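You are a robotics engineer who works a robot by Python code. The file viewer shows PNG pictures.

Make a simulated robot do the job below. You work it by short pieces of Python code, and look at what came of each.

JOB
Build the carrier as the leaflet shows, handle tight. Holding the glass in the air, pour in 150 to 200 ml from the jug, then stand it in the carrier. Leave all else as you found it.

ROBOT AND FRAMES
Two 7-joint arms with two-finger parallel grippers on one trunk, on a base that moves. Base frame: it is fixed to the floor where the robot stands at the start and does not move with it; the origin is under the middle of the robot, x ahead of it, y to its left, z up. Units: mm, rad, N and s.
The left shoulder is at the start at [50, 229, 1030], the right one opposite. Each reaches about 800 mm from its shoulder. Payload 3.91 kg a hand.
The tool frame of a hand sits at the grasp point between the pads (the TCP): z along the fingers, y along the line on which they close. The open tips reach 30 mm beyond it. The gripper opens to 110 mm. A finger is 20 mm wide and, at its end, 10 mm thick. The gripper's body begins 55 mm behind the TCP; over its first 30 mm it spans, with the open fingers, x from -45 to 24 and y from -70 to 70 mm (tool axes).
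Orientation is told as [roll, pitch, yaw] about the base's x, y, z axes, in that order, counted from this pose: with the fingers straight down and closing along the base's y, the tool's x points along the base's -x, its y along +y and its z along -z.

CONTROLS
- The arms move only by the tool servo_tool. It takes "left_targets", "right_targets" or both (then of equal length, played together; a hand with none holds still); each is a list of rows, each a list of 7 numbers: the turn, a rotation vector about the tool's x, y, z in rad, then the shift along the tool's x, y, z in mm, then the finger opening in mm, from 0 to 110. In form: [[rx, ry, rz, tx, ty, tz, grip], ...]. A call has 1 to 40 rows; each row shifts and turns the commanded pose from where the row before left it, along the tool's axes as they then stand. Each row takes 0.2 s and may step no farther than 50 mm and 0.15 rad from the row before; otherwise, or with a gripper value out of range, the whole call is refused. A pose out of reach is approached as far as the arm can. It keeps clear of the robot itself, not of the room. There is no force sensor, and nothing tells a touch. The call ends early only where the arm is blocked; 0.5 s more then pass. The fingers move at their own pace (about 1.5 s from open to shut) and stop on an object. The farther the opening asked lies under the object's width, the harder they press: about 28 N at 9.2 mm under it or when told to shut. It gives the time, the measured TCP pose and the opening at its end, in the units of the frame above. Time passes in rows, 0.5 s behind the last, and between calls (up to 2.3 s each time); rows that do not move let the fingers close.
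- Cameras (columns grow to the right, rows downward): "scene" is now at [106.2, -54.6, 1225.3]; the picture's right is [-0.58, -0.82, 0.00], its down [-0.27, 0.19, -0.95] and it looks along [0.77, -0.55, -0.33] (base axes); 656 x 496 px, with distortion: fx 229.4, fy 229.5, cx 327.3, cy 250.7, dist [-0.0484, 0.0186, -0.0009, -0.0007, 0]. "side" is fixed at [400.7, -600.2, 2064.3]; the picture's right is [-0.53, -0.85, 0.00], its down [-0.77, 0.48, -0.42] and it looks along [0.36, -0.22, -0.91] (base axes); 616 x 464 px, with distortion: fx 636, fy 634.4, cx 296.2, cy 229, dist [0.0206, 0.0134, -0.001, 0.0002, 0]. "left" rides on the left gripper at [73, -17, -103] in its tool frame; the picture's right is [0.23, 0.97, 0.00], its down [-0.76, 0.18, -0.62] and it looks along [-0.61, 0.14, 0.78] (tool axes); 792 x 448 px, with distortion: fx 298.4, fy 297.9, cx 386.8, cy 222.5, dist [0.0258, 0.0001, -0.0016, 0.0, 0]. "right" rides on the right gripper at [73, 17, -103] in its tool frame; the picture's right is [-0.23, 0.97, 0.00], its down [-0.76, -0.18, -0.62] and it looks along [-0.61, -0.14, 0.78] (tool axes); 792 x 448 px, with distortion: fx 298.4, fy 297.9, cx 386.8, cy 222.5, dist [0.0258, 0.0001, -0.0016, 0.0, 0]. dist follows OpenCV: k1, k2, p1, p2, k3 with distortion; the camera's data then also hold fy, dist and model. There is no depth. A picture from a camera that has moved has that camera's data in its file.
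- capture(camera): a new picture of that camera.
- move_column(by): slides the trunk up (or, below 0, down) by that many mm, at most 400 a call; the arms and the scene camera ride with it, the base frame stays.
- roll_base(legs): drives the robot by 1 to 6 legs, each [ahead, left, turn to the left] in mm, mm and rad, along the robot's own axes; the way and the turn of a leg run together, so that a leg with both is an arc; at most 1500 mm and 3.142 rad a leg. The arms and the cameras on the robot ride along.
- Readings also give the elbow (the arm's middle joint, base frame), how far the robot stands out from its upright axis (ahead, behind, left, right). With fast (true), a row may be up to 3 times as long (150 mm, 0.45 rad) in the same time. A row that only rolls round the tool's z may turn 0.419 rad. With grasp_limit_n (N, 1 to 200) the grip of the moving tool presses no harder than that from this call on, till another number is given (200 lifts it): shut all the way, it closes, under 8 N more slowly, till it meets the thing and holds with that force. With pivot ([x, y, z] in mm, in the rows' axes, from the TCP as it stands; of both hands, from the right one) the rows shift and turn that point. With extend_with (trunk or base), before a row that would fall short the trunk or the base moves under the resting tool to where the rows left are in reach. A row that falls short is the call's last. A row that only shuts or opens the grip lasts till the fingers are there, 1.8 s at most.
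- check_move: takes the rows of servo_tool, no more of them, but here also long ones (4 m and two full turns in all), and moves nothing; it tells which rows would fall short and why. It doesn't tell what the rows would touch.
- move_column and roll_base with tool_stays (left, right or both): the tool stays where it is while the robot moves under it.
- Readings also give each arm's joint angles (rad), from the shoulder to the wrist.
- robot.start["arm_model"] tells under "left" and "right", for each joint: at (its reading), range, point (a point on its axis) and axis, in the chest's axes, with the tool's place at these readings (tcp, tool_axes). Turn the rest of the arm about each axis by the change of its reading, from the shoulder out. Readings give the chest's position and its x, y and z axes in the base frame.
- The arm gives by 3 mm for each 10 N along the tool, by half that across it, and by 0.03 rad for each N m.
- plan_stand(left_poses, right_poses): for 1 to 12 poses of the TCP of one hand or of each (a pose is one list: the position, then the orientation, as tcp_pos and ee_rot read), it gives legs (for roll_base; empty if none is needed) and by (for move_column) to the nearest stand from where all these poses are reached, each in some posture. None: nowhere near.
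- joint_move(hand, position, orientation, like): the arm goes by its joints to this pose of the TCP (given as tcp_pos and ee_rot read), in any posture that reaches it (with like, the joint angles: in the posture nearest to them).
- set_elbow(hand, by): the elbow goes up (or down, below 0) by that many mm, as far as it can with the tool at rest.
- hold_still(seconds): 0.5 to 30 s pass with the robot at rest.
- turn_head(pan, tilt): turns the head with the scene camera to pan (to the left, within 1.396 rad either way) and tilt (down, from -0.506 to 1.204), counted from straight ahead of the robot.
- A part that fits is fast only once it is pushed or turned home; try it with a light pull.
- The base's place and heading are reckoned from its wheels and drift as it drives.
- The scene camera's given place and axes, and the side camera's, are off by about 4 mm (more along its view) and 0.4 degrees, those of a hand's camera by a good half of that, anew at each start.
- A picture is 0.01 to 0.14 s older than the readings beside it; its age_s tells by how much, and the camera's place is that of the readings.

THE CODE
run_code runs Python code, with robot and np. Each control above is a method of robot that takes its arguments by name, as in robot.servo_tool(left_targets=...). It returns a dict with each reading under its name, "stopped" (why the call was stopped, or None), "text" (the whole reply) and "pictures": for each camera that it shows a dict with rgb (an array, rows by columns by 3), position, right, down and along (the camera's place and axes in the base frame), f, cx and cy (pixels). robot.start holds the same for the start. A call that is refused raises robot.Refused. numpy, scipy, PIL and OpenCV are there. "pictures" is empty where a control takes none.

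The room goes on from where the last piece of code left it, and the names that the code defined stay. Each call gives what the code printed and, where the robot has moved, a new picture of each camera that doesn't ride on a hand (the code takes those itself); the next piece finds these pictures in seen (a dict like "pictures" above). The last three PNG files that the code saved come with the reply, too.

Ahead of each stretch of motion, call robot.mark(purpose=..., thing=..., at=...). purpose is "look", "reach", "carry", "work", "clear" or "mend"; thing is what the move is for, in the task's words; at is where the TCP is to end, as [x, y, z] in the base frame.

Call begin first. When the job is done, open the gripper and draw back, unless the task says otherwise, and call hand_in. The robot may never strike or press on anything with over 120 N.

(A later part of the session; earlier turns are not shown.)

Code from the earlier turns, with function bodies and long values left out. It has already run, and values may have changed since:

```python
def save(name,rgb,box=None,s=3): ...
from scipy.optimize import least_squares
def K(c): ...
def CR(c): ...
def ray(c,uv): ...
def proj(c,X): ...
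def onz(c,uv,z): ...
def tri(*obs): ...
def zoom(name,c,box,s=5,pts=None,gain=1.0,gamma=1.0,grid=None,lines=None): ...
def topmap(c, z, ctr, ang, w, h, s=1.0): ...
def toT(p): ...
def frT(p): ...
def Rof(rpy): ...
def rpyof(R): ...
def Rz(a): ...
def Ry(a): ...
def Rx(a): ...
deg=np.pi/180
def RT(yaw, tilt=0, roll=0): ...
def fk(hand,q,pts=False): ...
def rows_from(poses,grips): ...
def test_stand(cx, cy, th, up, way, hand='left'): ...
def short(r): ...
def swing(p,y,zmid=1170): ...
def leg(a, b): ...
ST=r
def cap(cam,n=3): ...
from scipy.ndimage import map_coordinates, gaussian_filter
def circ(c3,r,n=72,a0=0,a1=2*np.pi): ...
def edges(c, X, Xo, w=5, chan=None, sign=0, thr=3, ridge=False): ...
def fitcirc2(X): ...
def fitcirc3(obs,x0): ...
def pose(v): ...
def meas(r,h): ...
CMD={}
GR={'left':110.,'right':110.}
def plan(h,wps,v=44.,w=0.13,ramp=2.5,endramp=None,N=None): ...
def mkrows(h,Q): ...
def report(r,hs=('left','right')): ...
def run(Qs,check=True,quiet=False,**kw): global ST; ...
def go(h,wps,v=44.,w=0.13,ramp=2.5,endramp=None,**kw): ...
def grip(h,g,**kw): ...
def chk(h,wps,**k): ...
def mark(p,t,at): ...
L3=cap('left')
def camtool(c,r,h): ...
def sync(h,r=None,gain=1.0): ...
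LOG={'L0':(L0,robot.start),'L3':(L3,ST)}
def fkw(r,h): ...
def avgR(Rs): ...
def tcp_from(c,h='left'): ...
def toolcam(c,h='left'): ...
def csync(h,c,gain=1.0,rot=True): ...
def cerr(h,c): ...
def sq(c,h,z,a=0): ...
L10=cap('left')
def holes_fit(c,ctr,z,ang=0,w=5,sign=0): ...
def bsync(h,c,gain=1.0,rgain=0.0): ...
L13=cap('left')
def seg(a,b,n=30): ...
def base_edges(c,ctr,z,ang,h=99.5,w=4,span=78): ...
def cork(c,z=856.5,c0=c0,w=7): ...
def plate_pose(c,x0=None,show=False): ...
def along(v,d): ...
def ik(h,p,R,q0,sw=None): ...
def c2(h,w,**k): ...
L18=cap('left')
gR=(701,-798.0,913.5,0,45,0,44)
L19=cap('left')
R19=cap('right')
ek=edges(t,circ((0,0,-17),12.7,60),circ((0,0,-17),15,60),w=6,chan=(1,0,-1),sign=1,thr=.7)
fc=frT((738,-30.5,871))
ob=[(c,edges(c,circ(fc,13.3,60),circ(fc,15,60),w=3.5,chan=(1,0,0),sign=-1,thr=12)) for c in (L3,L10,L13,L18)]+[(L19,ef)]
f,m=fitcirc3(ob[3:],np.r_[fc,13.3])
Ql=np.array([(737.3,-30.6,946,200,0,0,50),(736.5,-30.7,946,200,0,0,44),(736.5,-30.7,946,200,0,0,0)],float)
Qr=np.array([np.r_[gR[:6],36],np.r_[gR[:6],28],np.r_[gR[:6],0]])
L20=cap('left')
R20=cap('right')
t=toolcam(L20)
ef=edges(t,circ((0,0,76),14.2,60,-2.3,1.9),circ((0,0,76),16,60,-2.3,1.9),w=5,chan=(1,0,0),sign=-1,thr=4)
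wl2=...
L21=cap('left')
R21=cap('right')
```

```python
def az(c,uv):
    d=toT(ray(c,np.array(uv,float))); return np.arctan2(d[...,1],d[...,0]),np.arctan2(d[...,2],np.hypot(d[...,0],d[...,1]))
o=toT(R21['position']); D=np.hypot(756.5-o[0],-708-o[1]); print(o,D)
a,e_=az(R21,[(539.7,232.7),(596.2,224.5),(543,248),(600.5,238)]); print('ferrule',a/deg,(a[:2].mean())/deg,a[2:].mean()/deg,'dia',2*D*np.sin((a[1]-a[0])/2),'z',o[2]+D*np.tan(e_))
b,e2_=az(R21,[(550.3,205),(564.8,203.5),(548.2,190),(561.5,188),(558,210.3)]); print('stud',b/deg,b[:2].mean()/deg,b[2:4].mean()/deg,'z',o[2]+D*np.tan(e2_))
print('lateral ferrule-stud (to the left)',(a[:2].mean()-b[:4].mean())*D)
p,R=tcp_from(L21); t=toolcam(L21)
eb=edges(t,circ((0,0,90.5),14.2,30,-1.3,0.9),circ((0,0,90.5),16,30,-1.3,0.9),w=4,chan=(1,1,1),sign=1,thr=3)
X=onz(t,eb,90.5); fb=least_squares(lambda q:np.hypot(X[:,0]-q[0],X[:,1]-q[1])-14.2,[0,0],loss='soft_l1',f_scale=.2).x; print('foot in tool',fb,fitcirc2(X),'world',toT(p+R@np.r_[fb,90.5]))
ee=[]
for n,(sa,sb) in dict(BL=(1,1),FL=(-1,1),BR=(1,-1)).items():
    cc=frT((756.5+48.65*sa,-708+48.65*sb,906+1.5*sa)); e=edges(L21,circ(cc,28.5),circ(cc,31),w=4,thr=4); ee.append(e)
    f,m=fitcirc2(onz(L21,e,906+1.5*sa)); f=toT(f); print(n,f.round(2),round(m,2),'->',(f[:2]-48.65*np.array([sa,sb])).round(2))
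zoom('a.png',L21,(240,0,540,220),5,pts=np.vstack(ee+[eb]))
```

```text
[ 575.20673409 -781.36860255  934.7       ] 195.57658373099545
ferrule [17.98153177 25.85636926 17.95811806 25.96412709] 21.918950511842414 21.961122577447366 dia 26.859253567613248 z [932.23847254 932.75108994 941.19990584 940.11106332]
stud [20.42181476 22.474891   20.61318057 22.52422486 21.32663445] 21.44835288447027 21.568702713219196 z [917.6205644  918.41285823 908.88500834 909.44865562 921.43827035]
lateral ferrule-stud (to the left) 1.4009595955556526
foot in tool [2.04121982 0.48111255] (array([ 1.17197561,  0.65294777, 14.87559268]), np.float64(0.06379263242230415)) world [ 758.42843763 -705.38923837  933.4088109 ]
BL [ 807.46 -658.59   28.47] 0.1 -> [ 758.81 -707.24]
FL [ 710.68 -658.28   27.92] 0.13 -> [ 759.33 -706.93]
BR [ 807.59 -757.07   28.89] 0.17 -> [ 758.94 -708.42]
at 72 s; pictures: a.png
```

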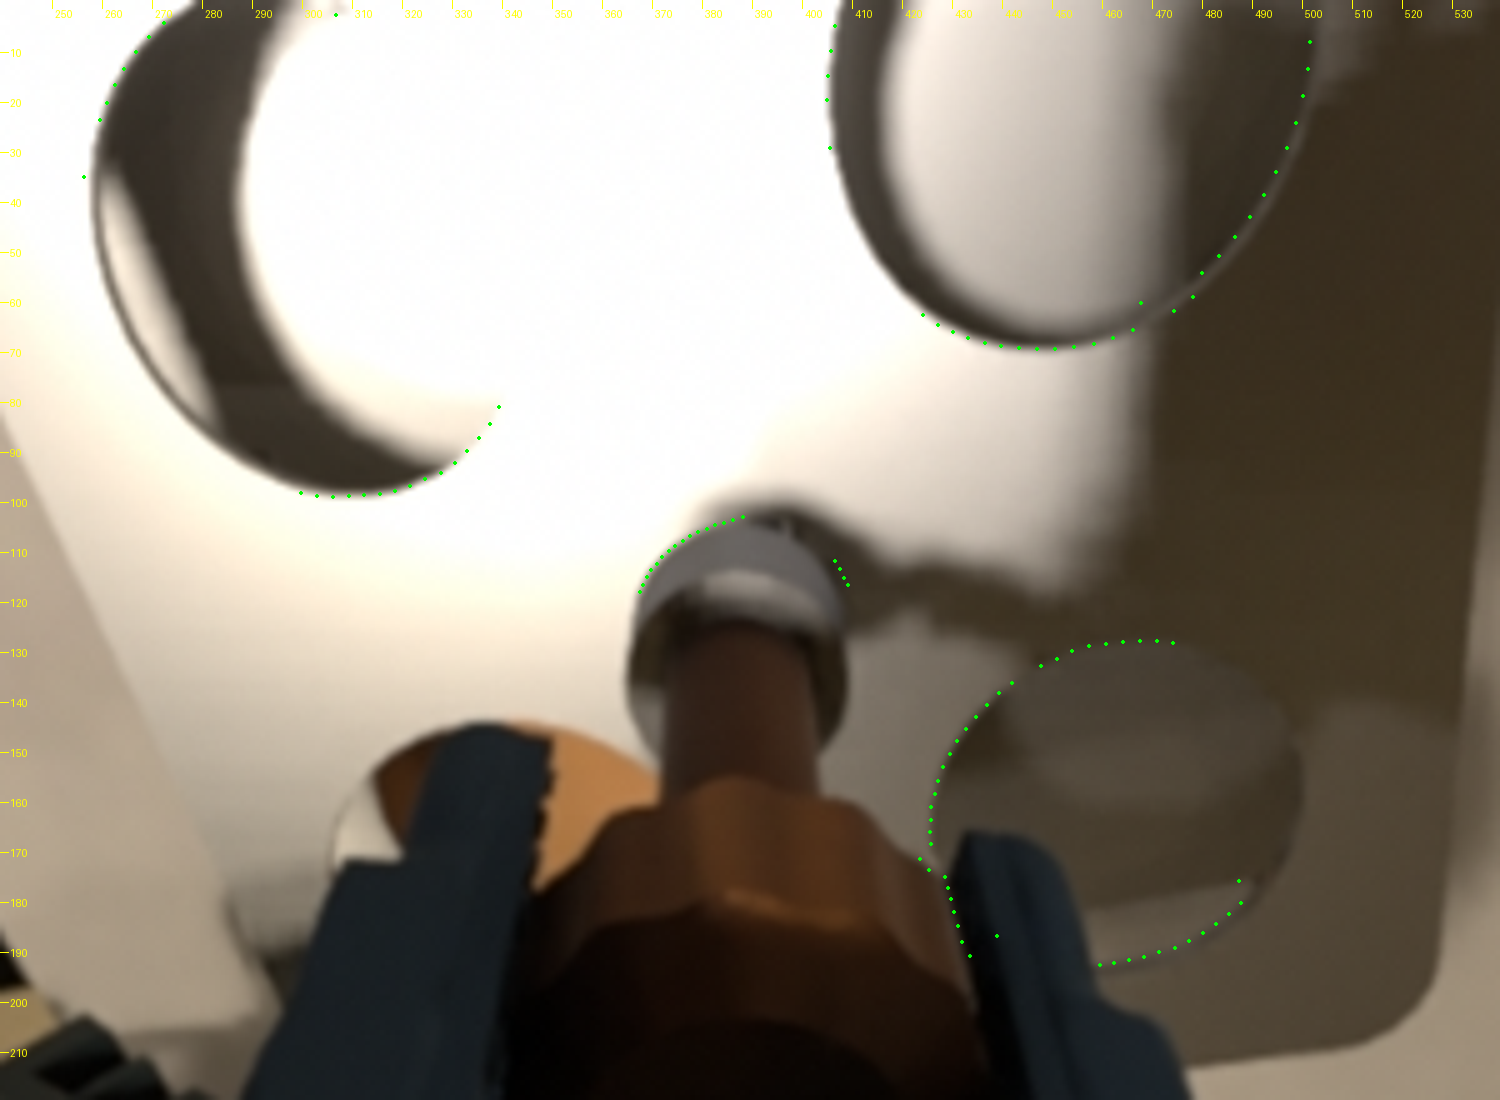

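```python
hx,hy=757.3+1.9,-708-0.9
def gap(c,show=None):
    # height of the ferrule's lower edge in the right camera, along the stud's line
    zz=np.arange(900,945,.1); out=[]
    img=np.asarray(c['rgb'],float).mean(2); o=toT(c['position'])
    return None
def rview(c,name='b.png'):
    pts=[]
    for z in range(905,936,5): pts.append(proj(c,frT((756.5-0.37*22,-709.6+0.93*22,z))))
    zoom(name,c,(500,155,640,255),10,gamma=.8,pts=pts)
r=go('left',[(hx,hy,1017,245,0,0,0),(hx,hy,1008,245,0,0,0)],v=4,ramp=1,endramp=1.5)
L22=cap('left'); LOG['L22']=(L22,ST); R22=cap('right'); cerr('left',L22); cerr('right',R22)
zoom('a.png',L22,(300,80,480,270),6,gamma=.8); rview(R22)
```

```text
left T [ 758.6 -709.  1006.9] err [-0.6 -0.1 -1.1] rot err [-0.11  0.18 -0.28] grip 39.2 q [1.504, 0.082, -1.637, 1.203, -1.606, 1.477, 2.784] elbow [ 764. -409. 1224.]
t 73.5 stopped None chest [138.3, -527.4, 1248.8]
cam-tcp [ 758.68 -707.29 1006.9 ] err [-0.52  1.61 -1.1 ] rot [-0.15  0.03 -0.28]
cam-tcp [ 698.62 -798.77  913.33] err [-2.38 -0.77 -0.17] rot [-0.35  0.22 -0.13]
at 74 s; pictures: scene, side, a.png, b.png
```

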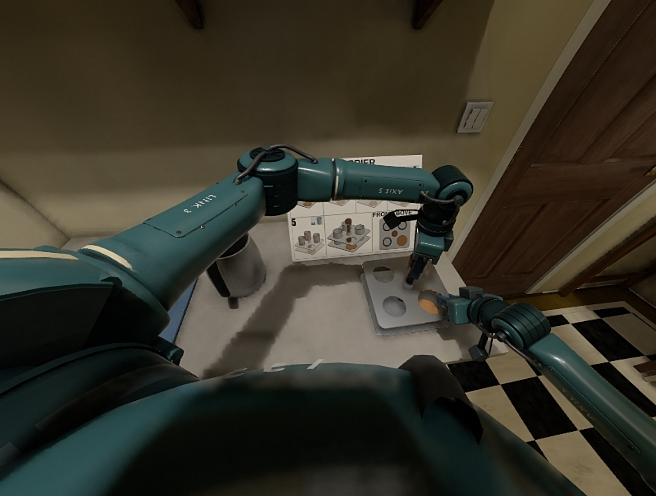

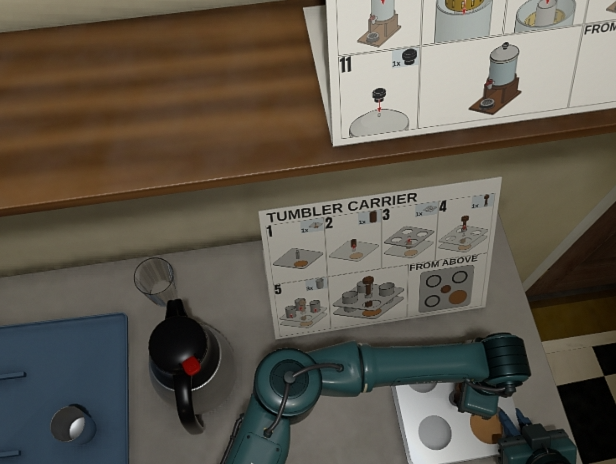

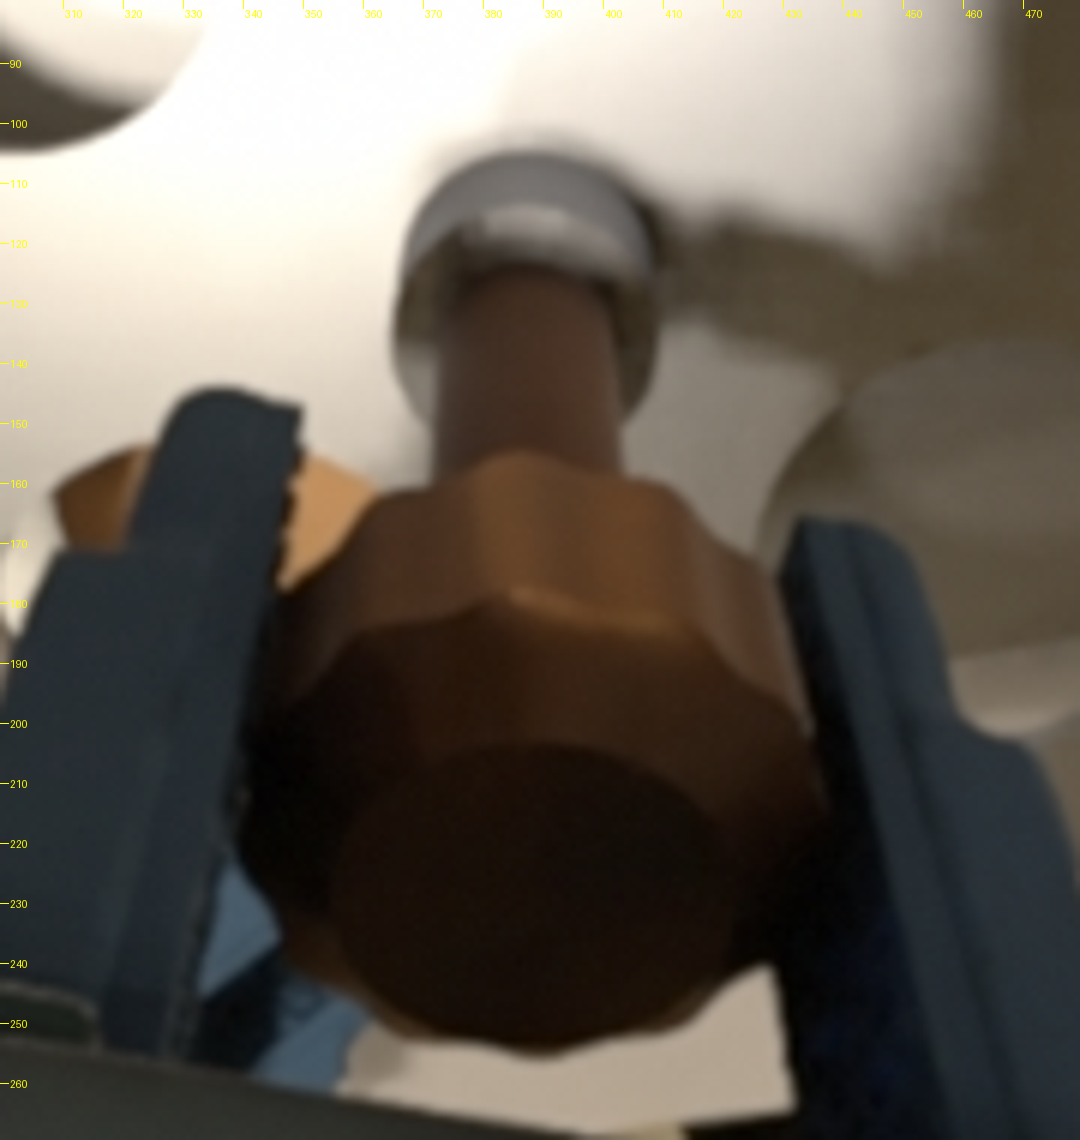

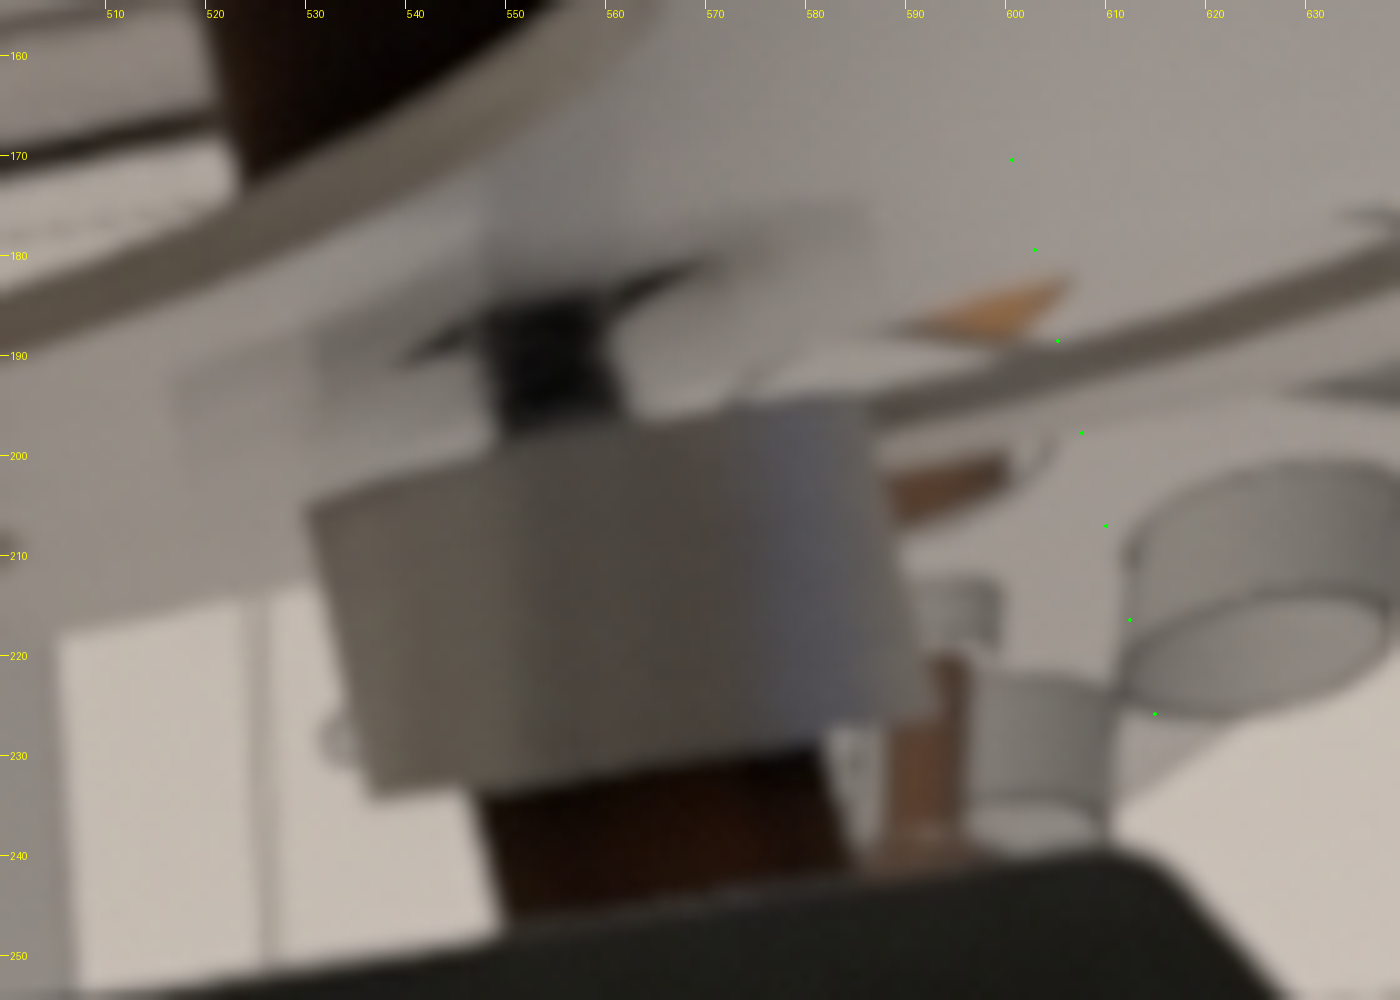

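```python
def ferz(c):
    # z of the ferrule's top (dark shaft begins) along the near side of the shaft, in the right camera
    zz=np.arange(912,940,.05); g=np.asarray(c['rgb'],float).mean(2); out=[]
    for lat in (-3,0,3):
        X=frT(np.c_[np.full_like(zz,756.5-13*.93-0.37*lat),np.full_like(zz,-709.9-13*.37+.93*lat),zz]); p=proj(c,X)
        v=gaussian_filter(map_coordinates(g,[p[:,1],p[:,0]],order=1),8); d=np.gradient(v); out.append(zz[np.argmin(d)])
    return round(float(np.median(out)),2)
print(ferz(R22))
r=go('left',[(hx,hy,1004,245,0,0,0)],v=2,ramp=1,endramp=1)
L23=cap('left'); LOG['L23']=(L23,ST); R23=cap('right'); cerr('left',L23); print(ferz(R23))
rview(R23)
```

```text
933.7
left T [ 757.8 -709.9 1003.9] err [-1.4 -1.  -0.1] rot err [ 0.34 -0.09  0.24] grip 39.2 q [1.499, 0.073, -1.642, 1.194, -1.609, 1.477, 2.793] elbow [ 762. -410. 1225.]
t 74.9 stopped None chest [138.2, -527.4, 1248.8]
cam-tcp [ 757.16 -708.69 1003.48] err [-2.04  0.21 -0.52] rot [ 0.13 -0.21  0.23]
930.5
at 75 s; pictures: scene, side, b.png
```

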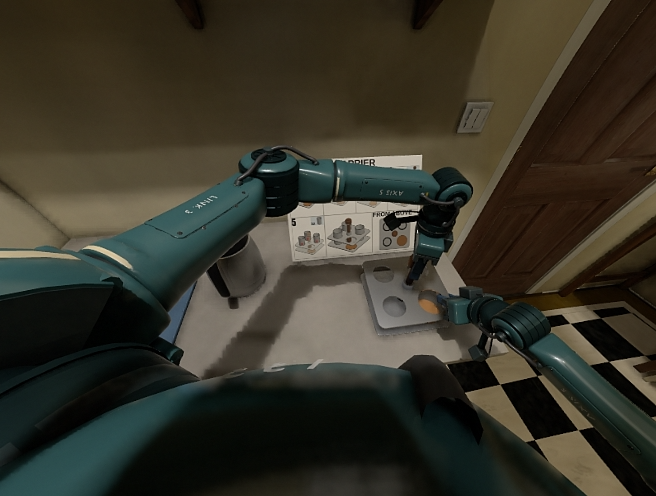

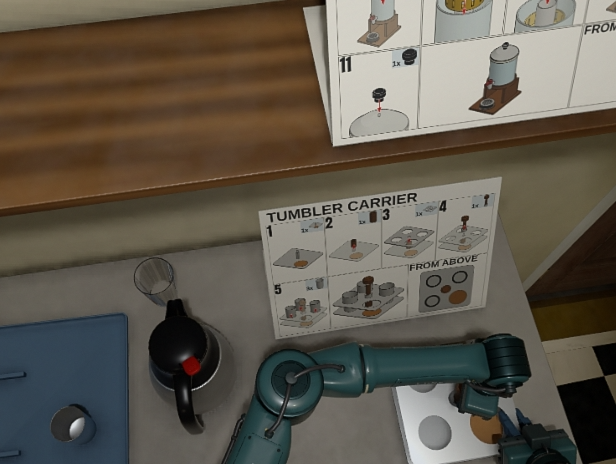

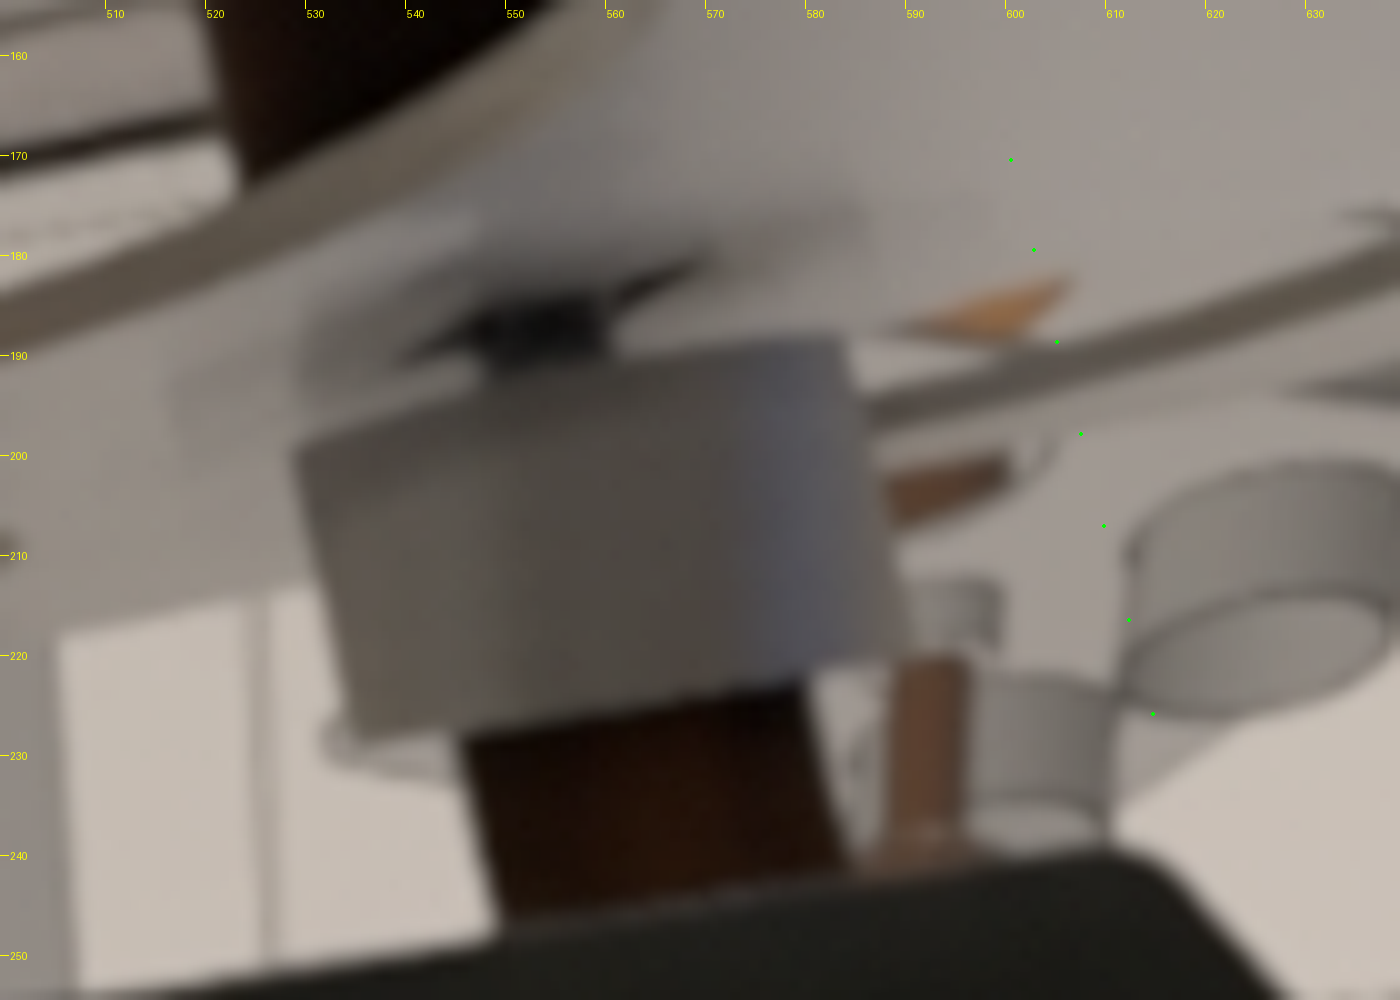

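```python
_mk=mkrows
def mkrows(h,Q): return [[round(x,6)+0.0 for x in row] for row in _mk(h,Q)]
def spin(yaw,dz=0,g=None,w=0.39,ramp=2):
    v=np.r_[CMD['left'],GR['left'] if g is None else g]; v[3]=yaw; v[2]+=dz
    return plan('left',[v],w=w,ramp=ramp)
mark('work','screw the handle tight',(hx,hy,998))
Q=spin(-75,-2.0,w=0.36); print(len(Q),mkrows('left',Q)[5])
try: r=run({'left':Q})
except robot.Refused as e: print('refused',e)
L24=cap('left'); LOG['L24']=(L24,ST); R24=cap('right'); cerr('left',L24); cerr('right',R24); print(ferz(R24))
zoom('a.png',L24,(300,80,480,270),6,gamma=.8); rview(R24)
```

```text
18 [0.0, 0.0, 0.349066, 0.0, 0.0, 0.125, 0.0]
left T [ 758.3 -709.1 1001. ] err [-0.9 -0.2 -1. ] rot err [-0.08  0.1  -0.17] grip 39.2 q [1.511, 0.077, -1.669, 1.197, -1.587, 1.454, -2.801] elbow [ 763. -409. 1229.]
t 78.8 stopped None chest [138.3, -527.3, 1248.8]
cam-tcp [ 757.45 -707.9  1000.68] err [-1.75  1.   -1.32] rot [ 0.01  0.17 -0.28]
cam-tcp [ 699.02 -798.04  913.78] err [-1.98 -0.04  0.28] rot [-0.32  0.15 -0.28]
928.3
at 79 s; pictures: scene, side, a.png, b.png
```

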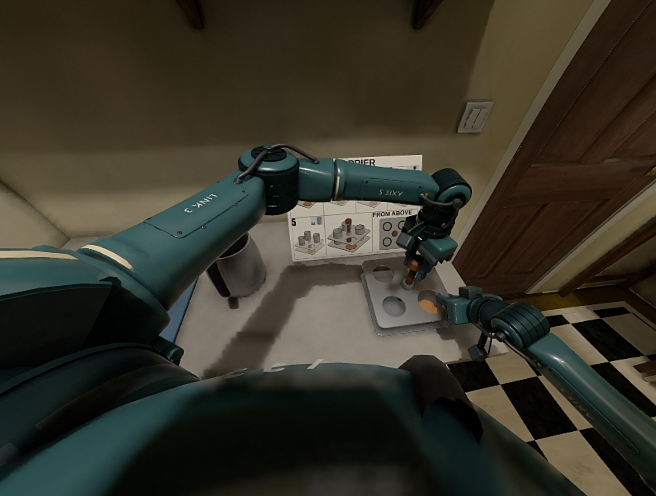

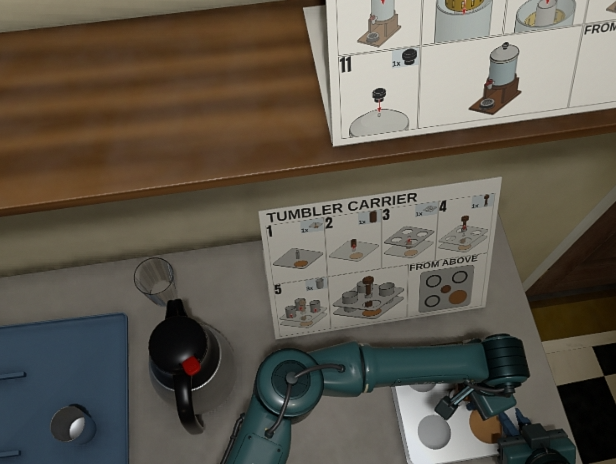

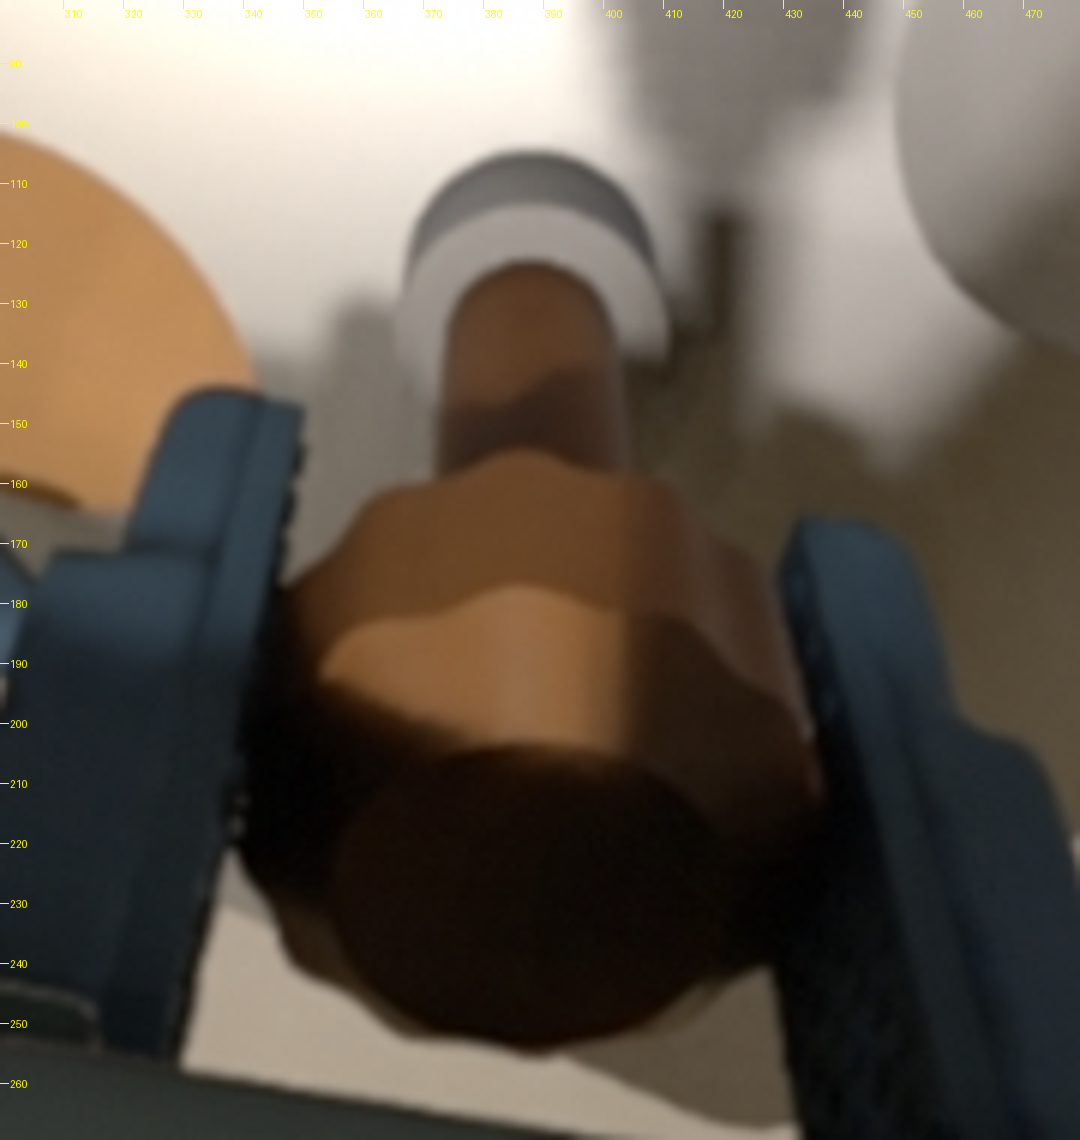

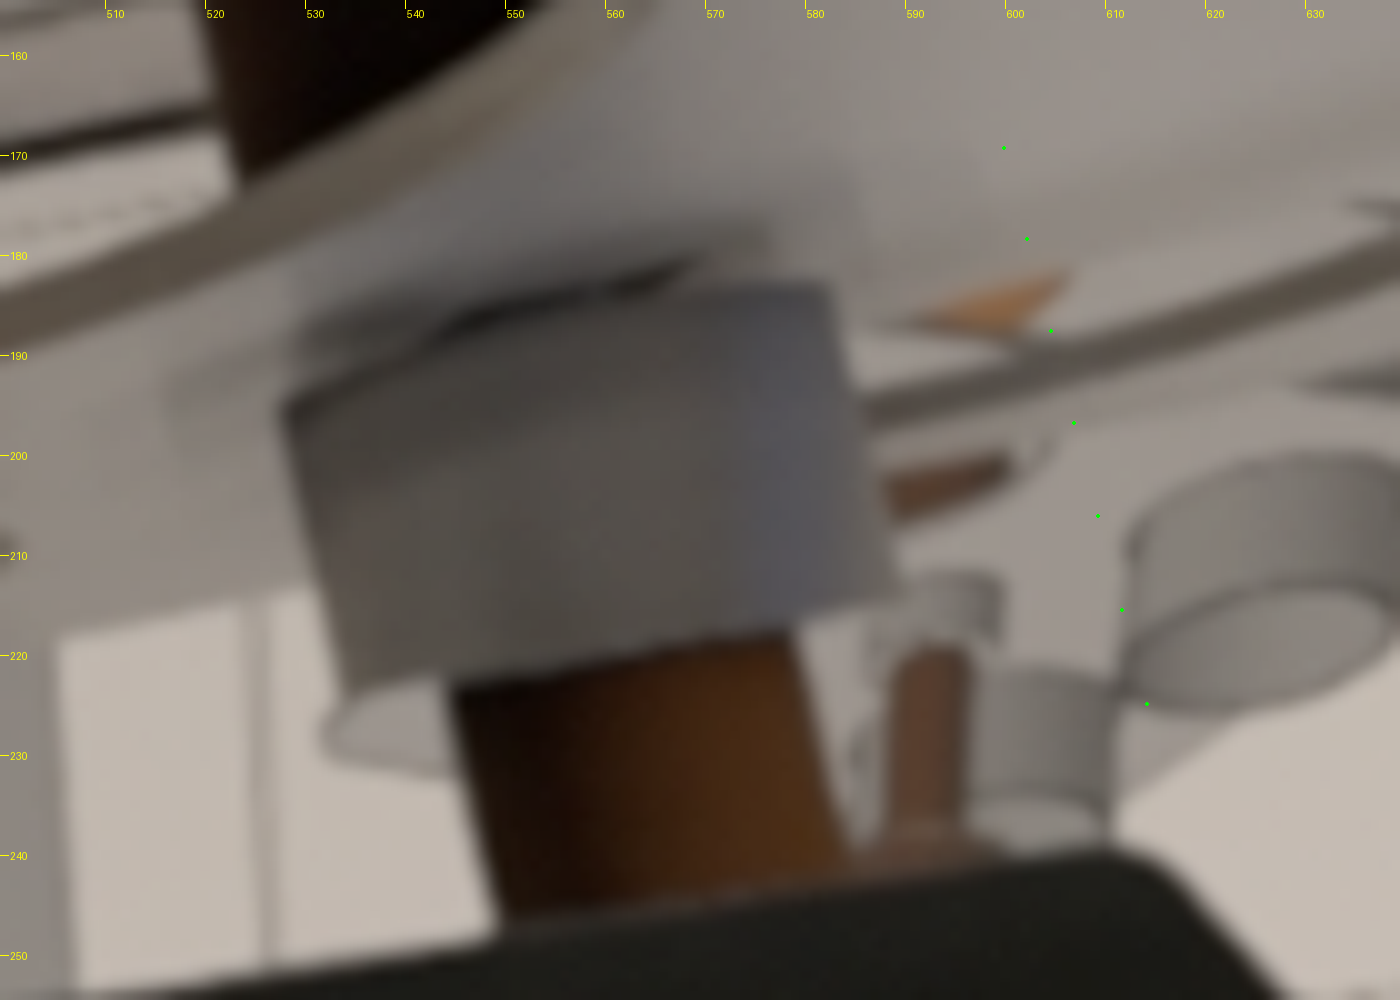

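```python
def regrip(yaw,dz=0):
    v=np.r_[CMD['left'],54.]; Q0=np.array([v]); GR['left']=54.
    Q1=spin(yaw,dz,54,w=0.40,ramp=1.5); Q2=np.array([np.r_[Q1[-1][:6],0]])
    return run({'left':np.vstack([Q0,Q1,Q2])},quiet=True)
r=regrip(245,-0.6); print(r['left_grip_width'],r['clock'])
R25a=cap('right'); print(ferz(R25a))
r=run({'left':spin(25,-1.8,w=0.36)})
L25=cap('left'); LOG['L25']=(L25,ST); R25=cap('right'); cerr('left',L25); cerr('right',R25); print(ferz(R25))
zoom('a.png',L25,(300,80,480,270),6,gamma=.8); rview(R25); zoom('c.png',R25,(200,40,792,300),2.7,gamma=.8)
```

```text
39.2 83.5
928.1
left T [ 759.4 -708.2 1001.7] err [0.2 0.7 2.1] rot err [ 0.08 -0.03  0.15] grip 39.2 q [1.522, 0.079, -1.662, 1.201, -1.583, 1.466, -1.047] elbow [ 765. -411. 1224.]
t 86.5 stopped None chest [138.0, -526.6, 1240.6]
cam-tcp [ 757.68 -708.01 1001.64] err [-1.52  0.89  2.04] rot [ 0.25 -0.04  0.15]
cam-tcp [ 699.02 -797.89  913.89] err [-1.98  0.11  0.39] rot [-0.36  0.15 -0.31]
927.55
at 86 s; pictures: scene, side, a.png, b.png, c.png
```

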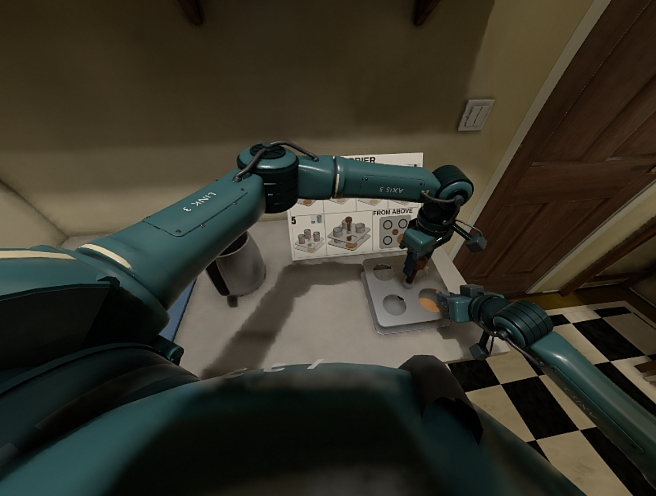

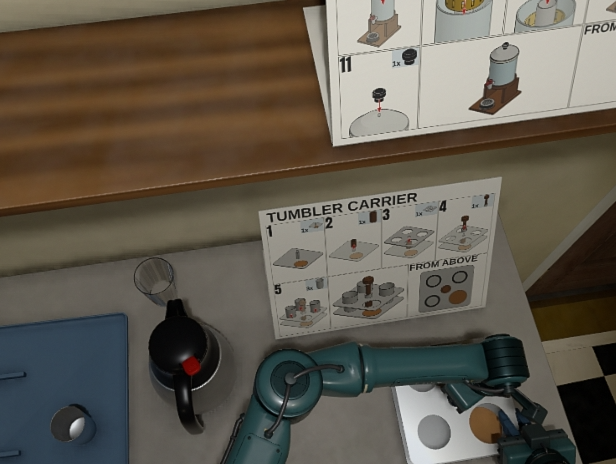

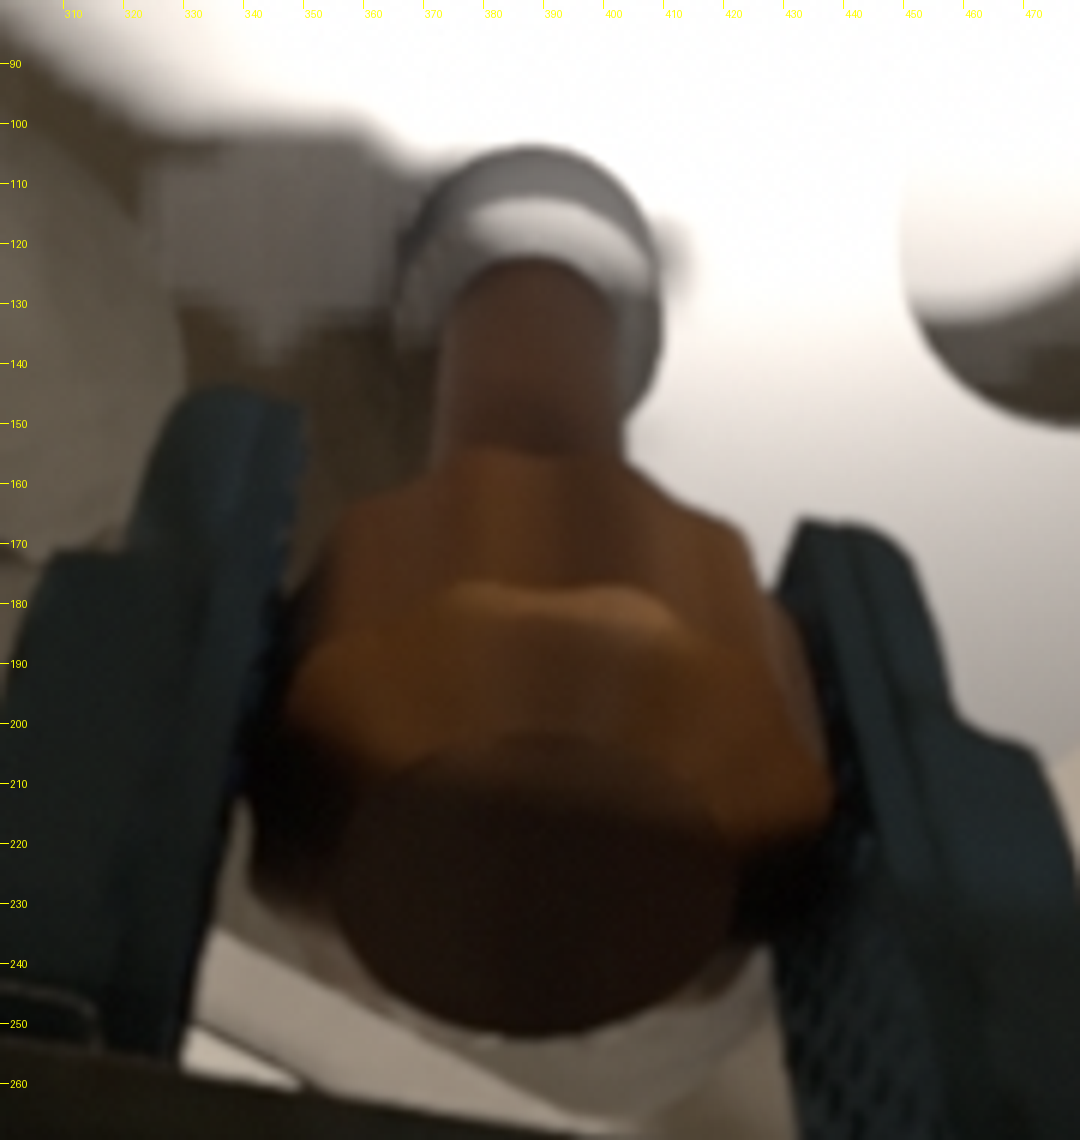

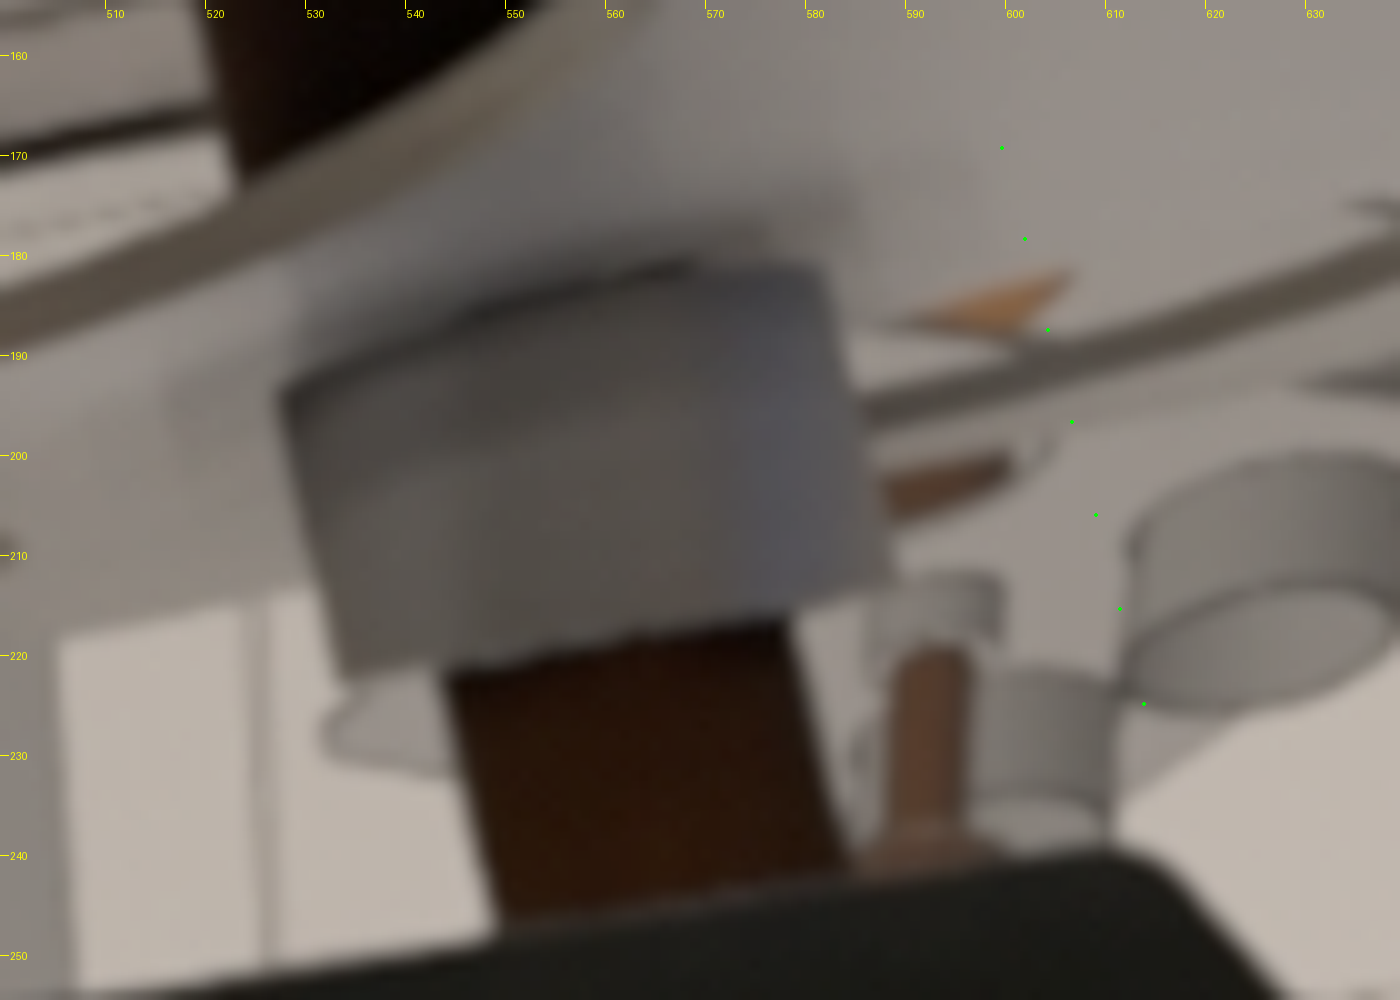

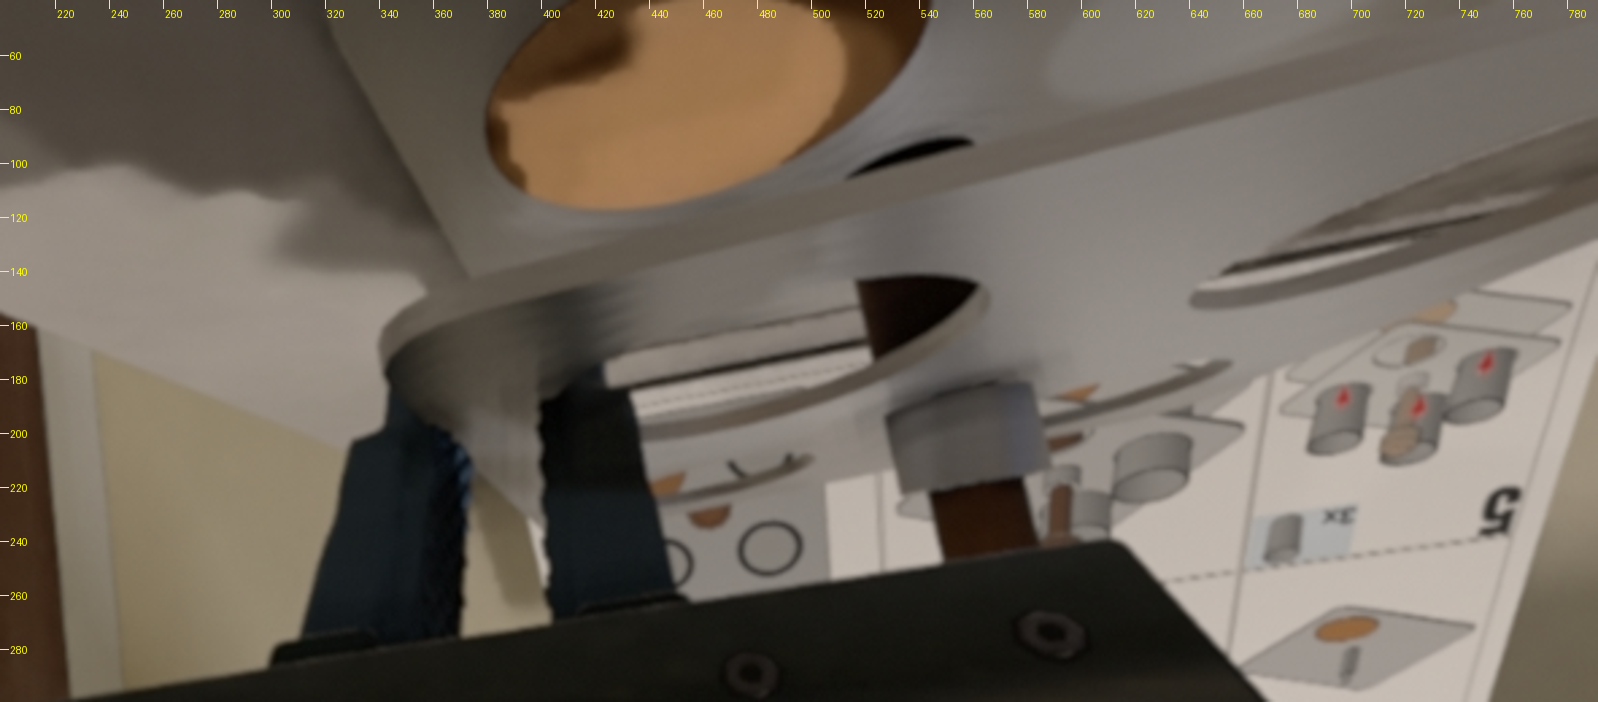

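```python
Ql=spin(-75,1.2,w=0.36); Qr=np.array([np.r_[gR[:6],25]]*len(Ql))
r=run({'left':Ql,'right':Qr})
R26=cap('right'); print(ferz(R26))
rview(R26); zoom('c.png',R26,(200,40,792,300),2.7,gamma=.8)
```

```text
left T [ 758.4 -709.2 1001.4] err [-0.8 -0.3  0.6] rot err [-0.11 -0.03  0.11] grip 39.2 q [1.522, 0.079, -1.663, 1.201, -1.581, 1.461, -2.796] elbow [ 761. -411. 1226.]
right T [ 699.5 -798.4  914.2] err [-1.5 -0.4  0.7] rot err [ 0.2   0.08 -0.31] grip 25.5 q [0.494, 0.705, -0.855, 1.899, -2.601, 0.939, -2.726] elbow [ 276. -882. 1030.]
t 88.2 stopped None chest [138.0, -526.7, 1240.6]
927.35
at 88 s; pictures: scene, side, b.png, c.png
```

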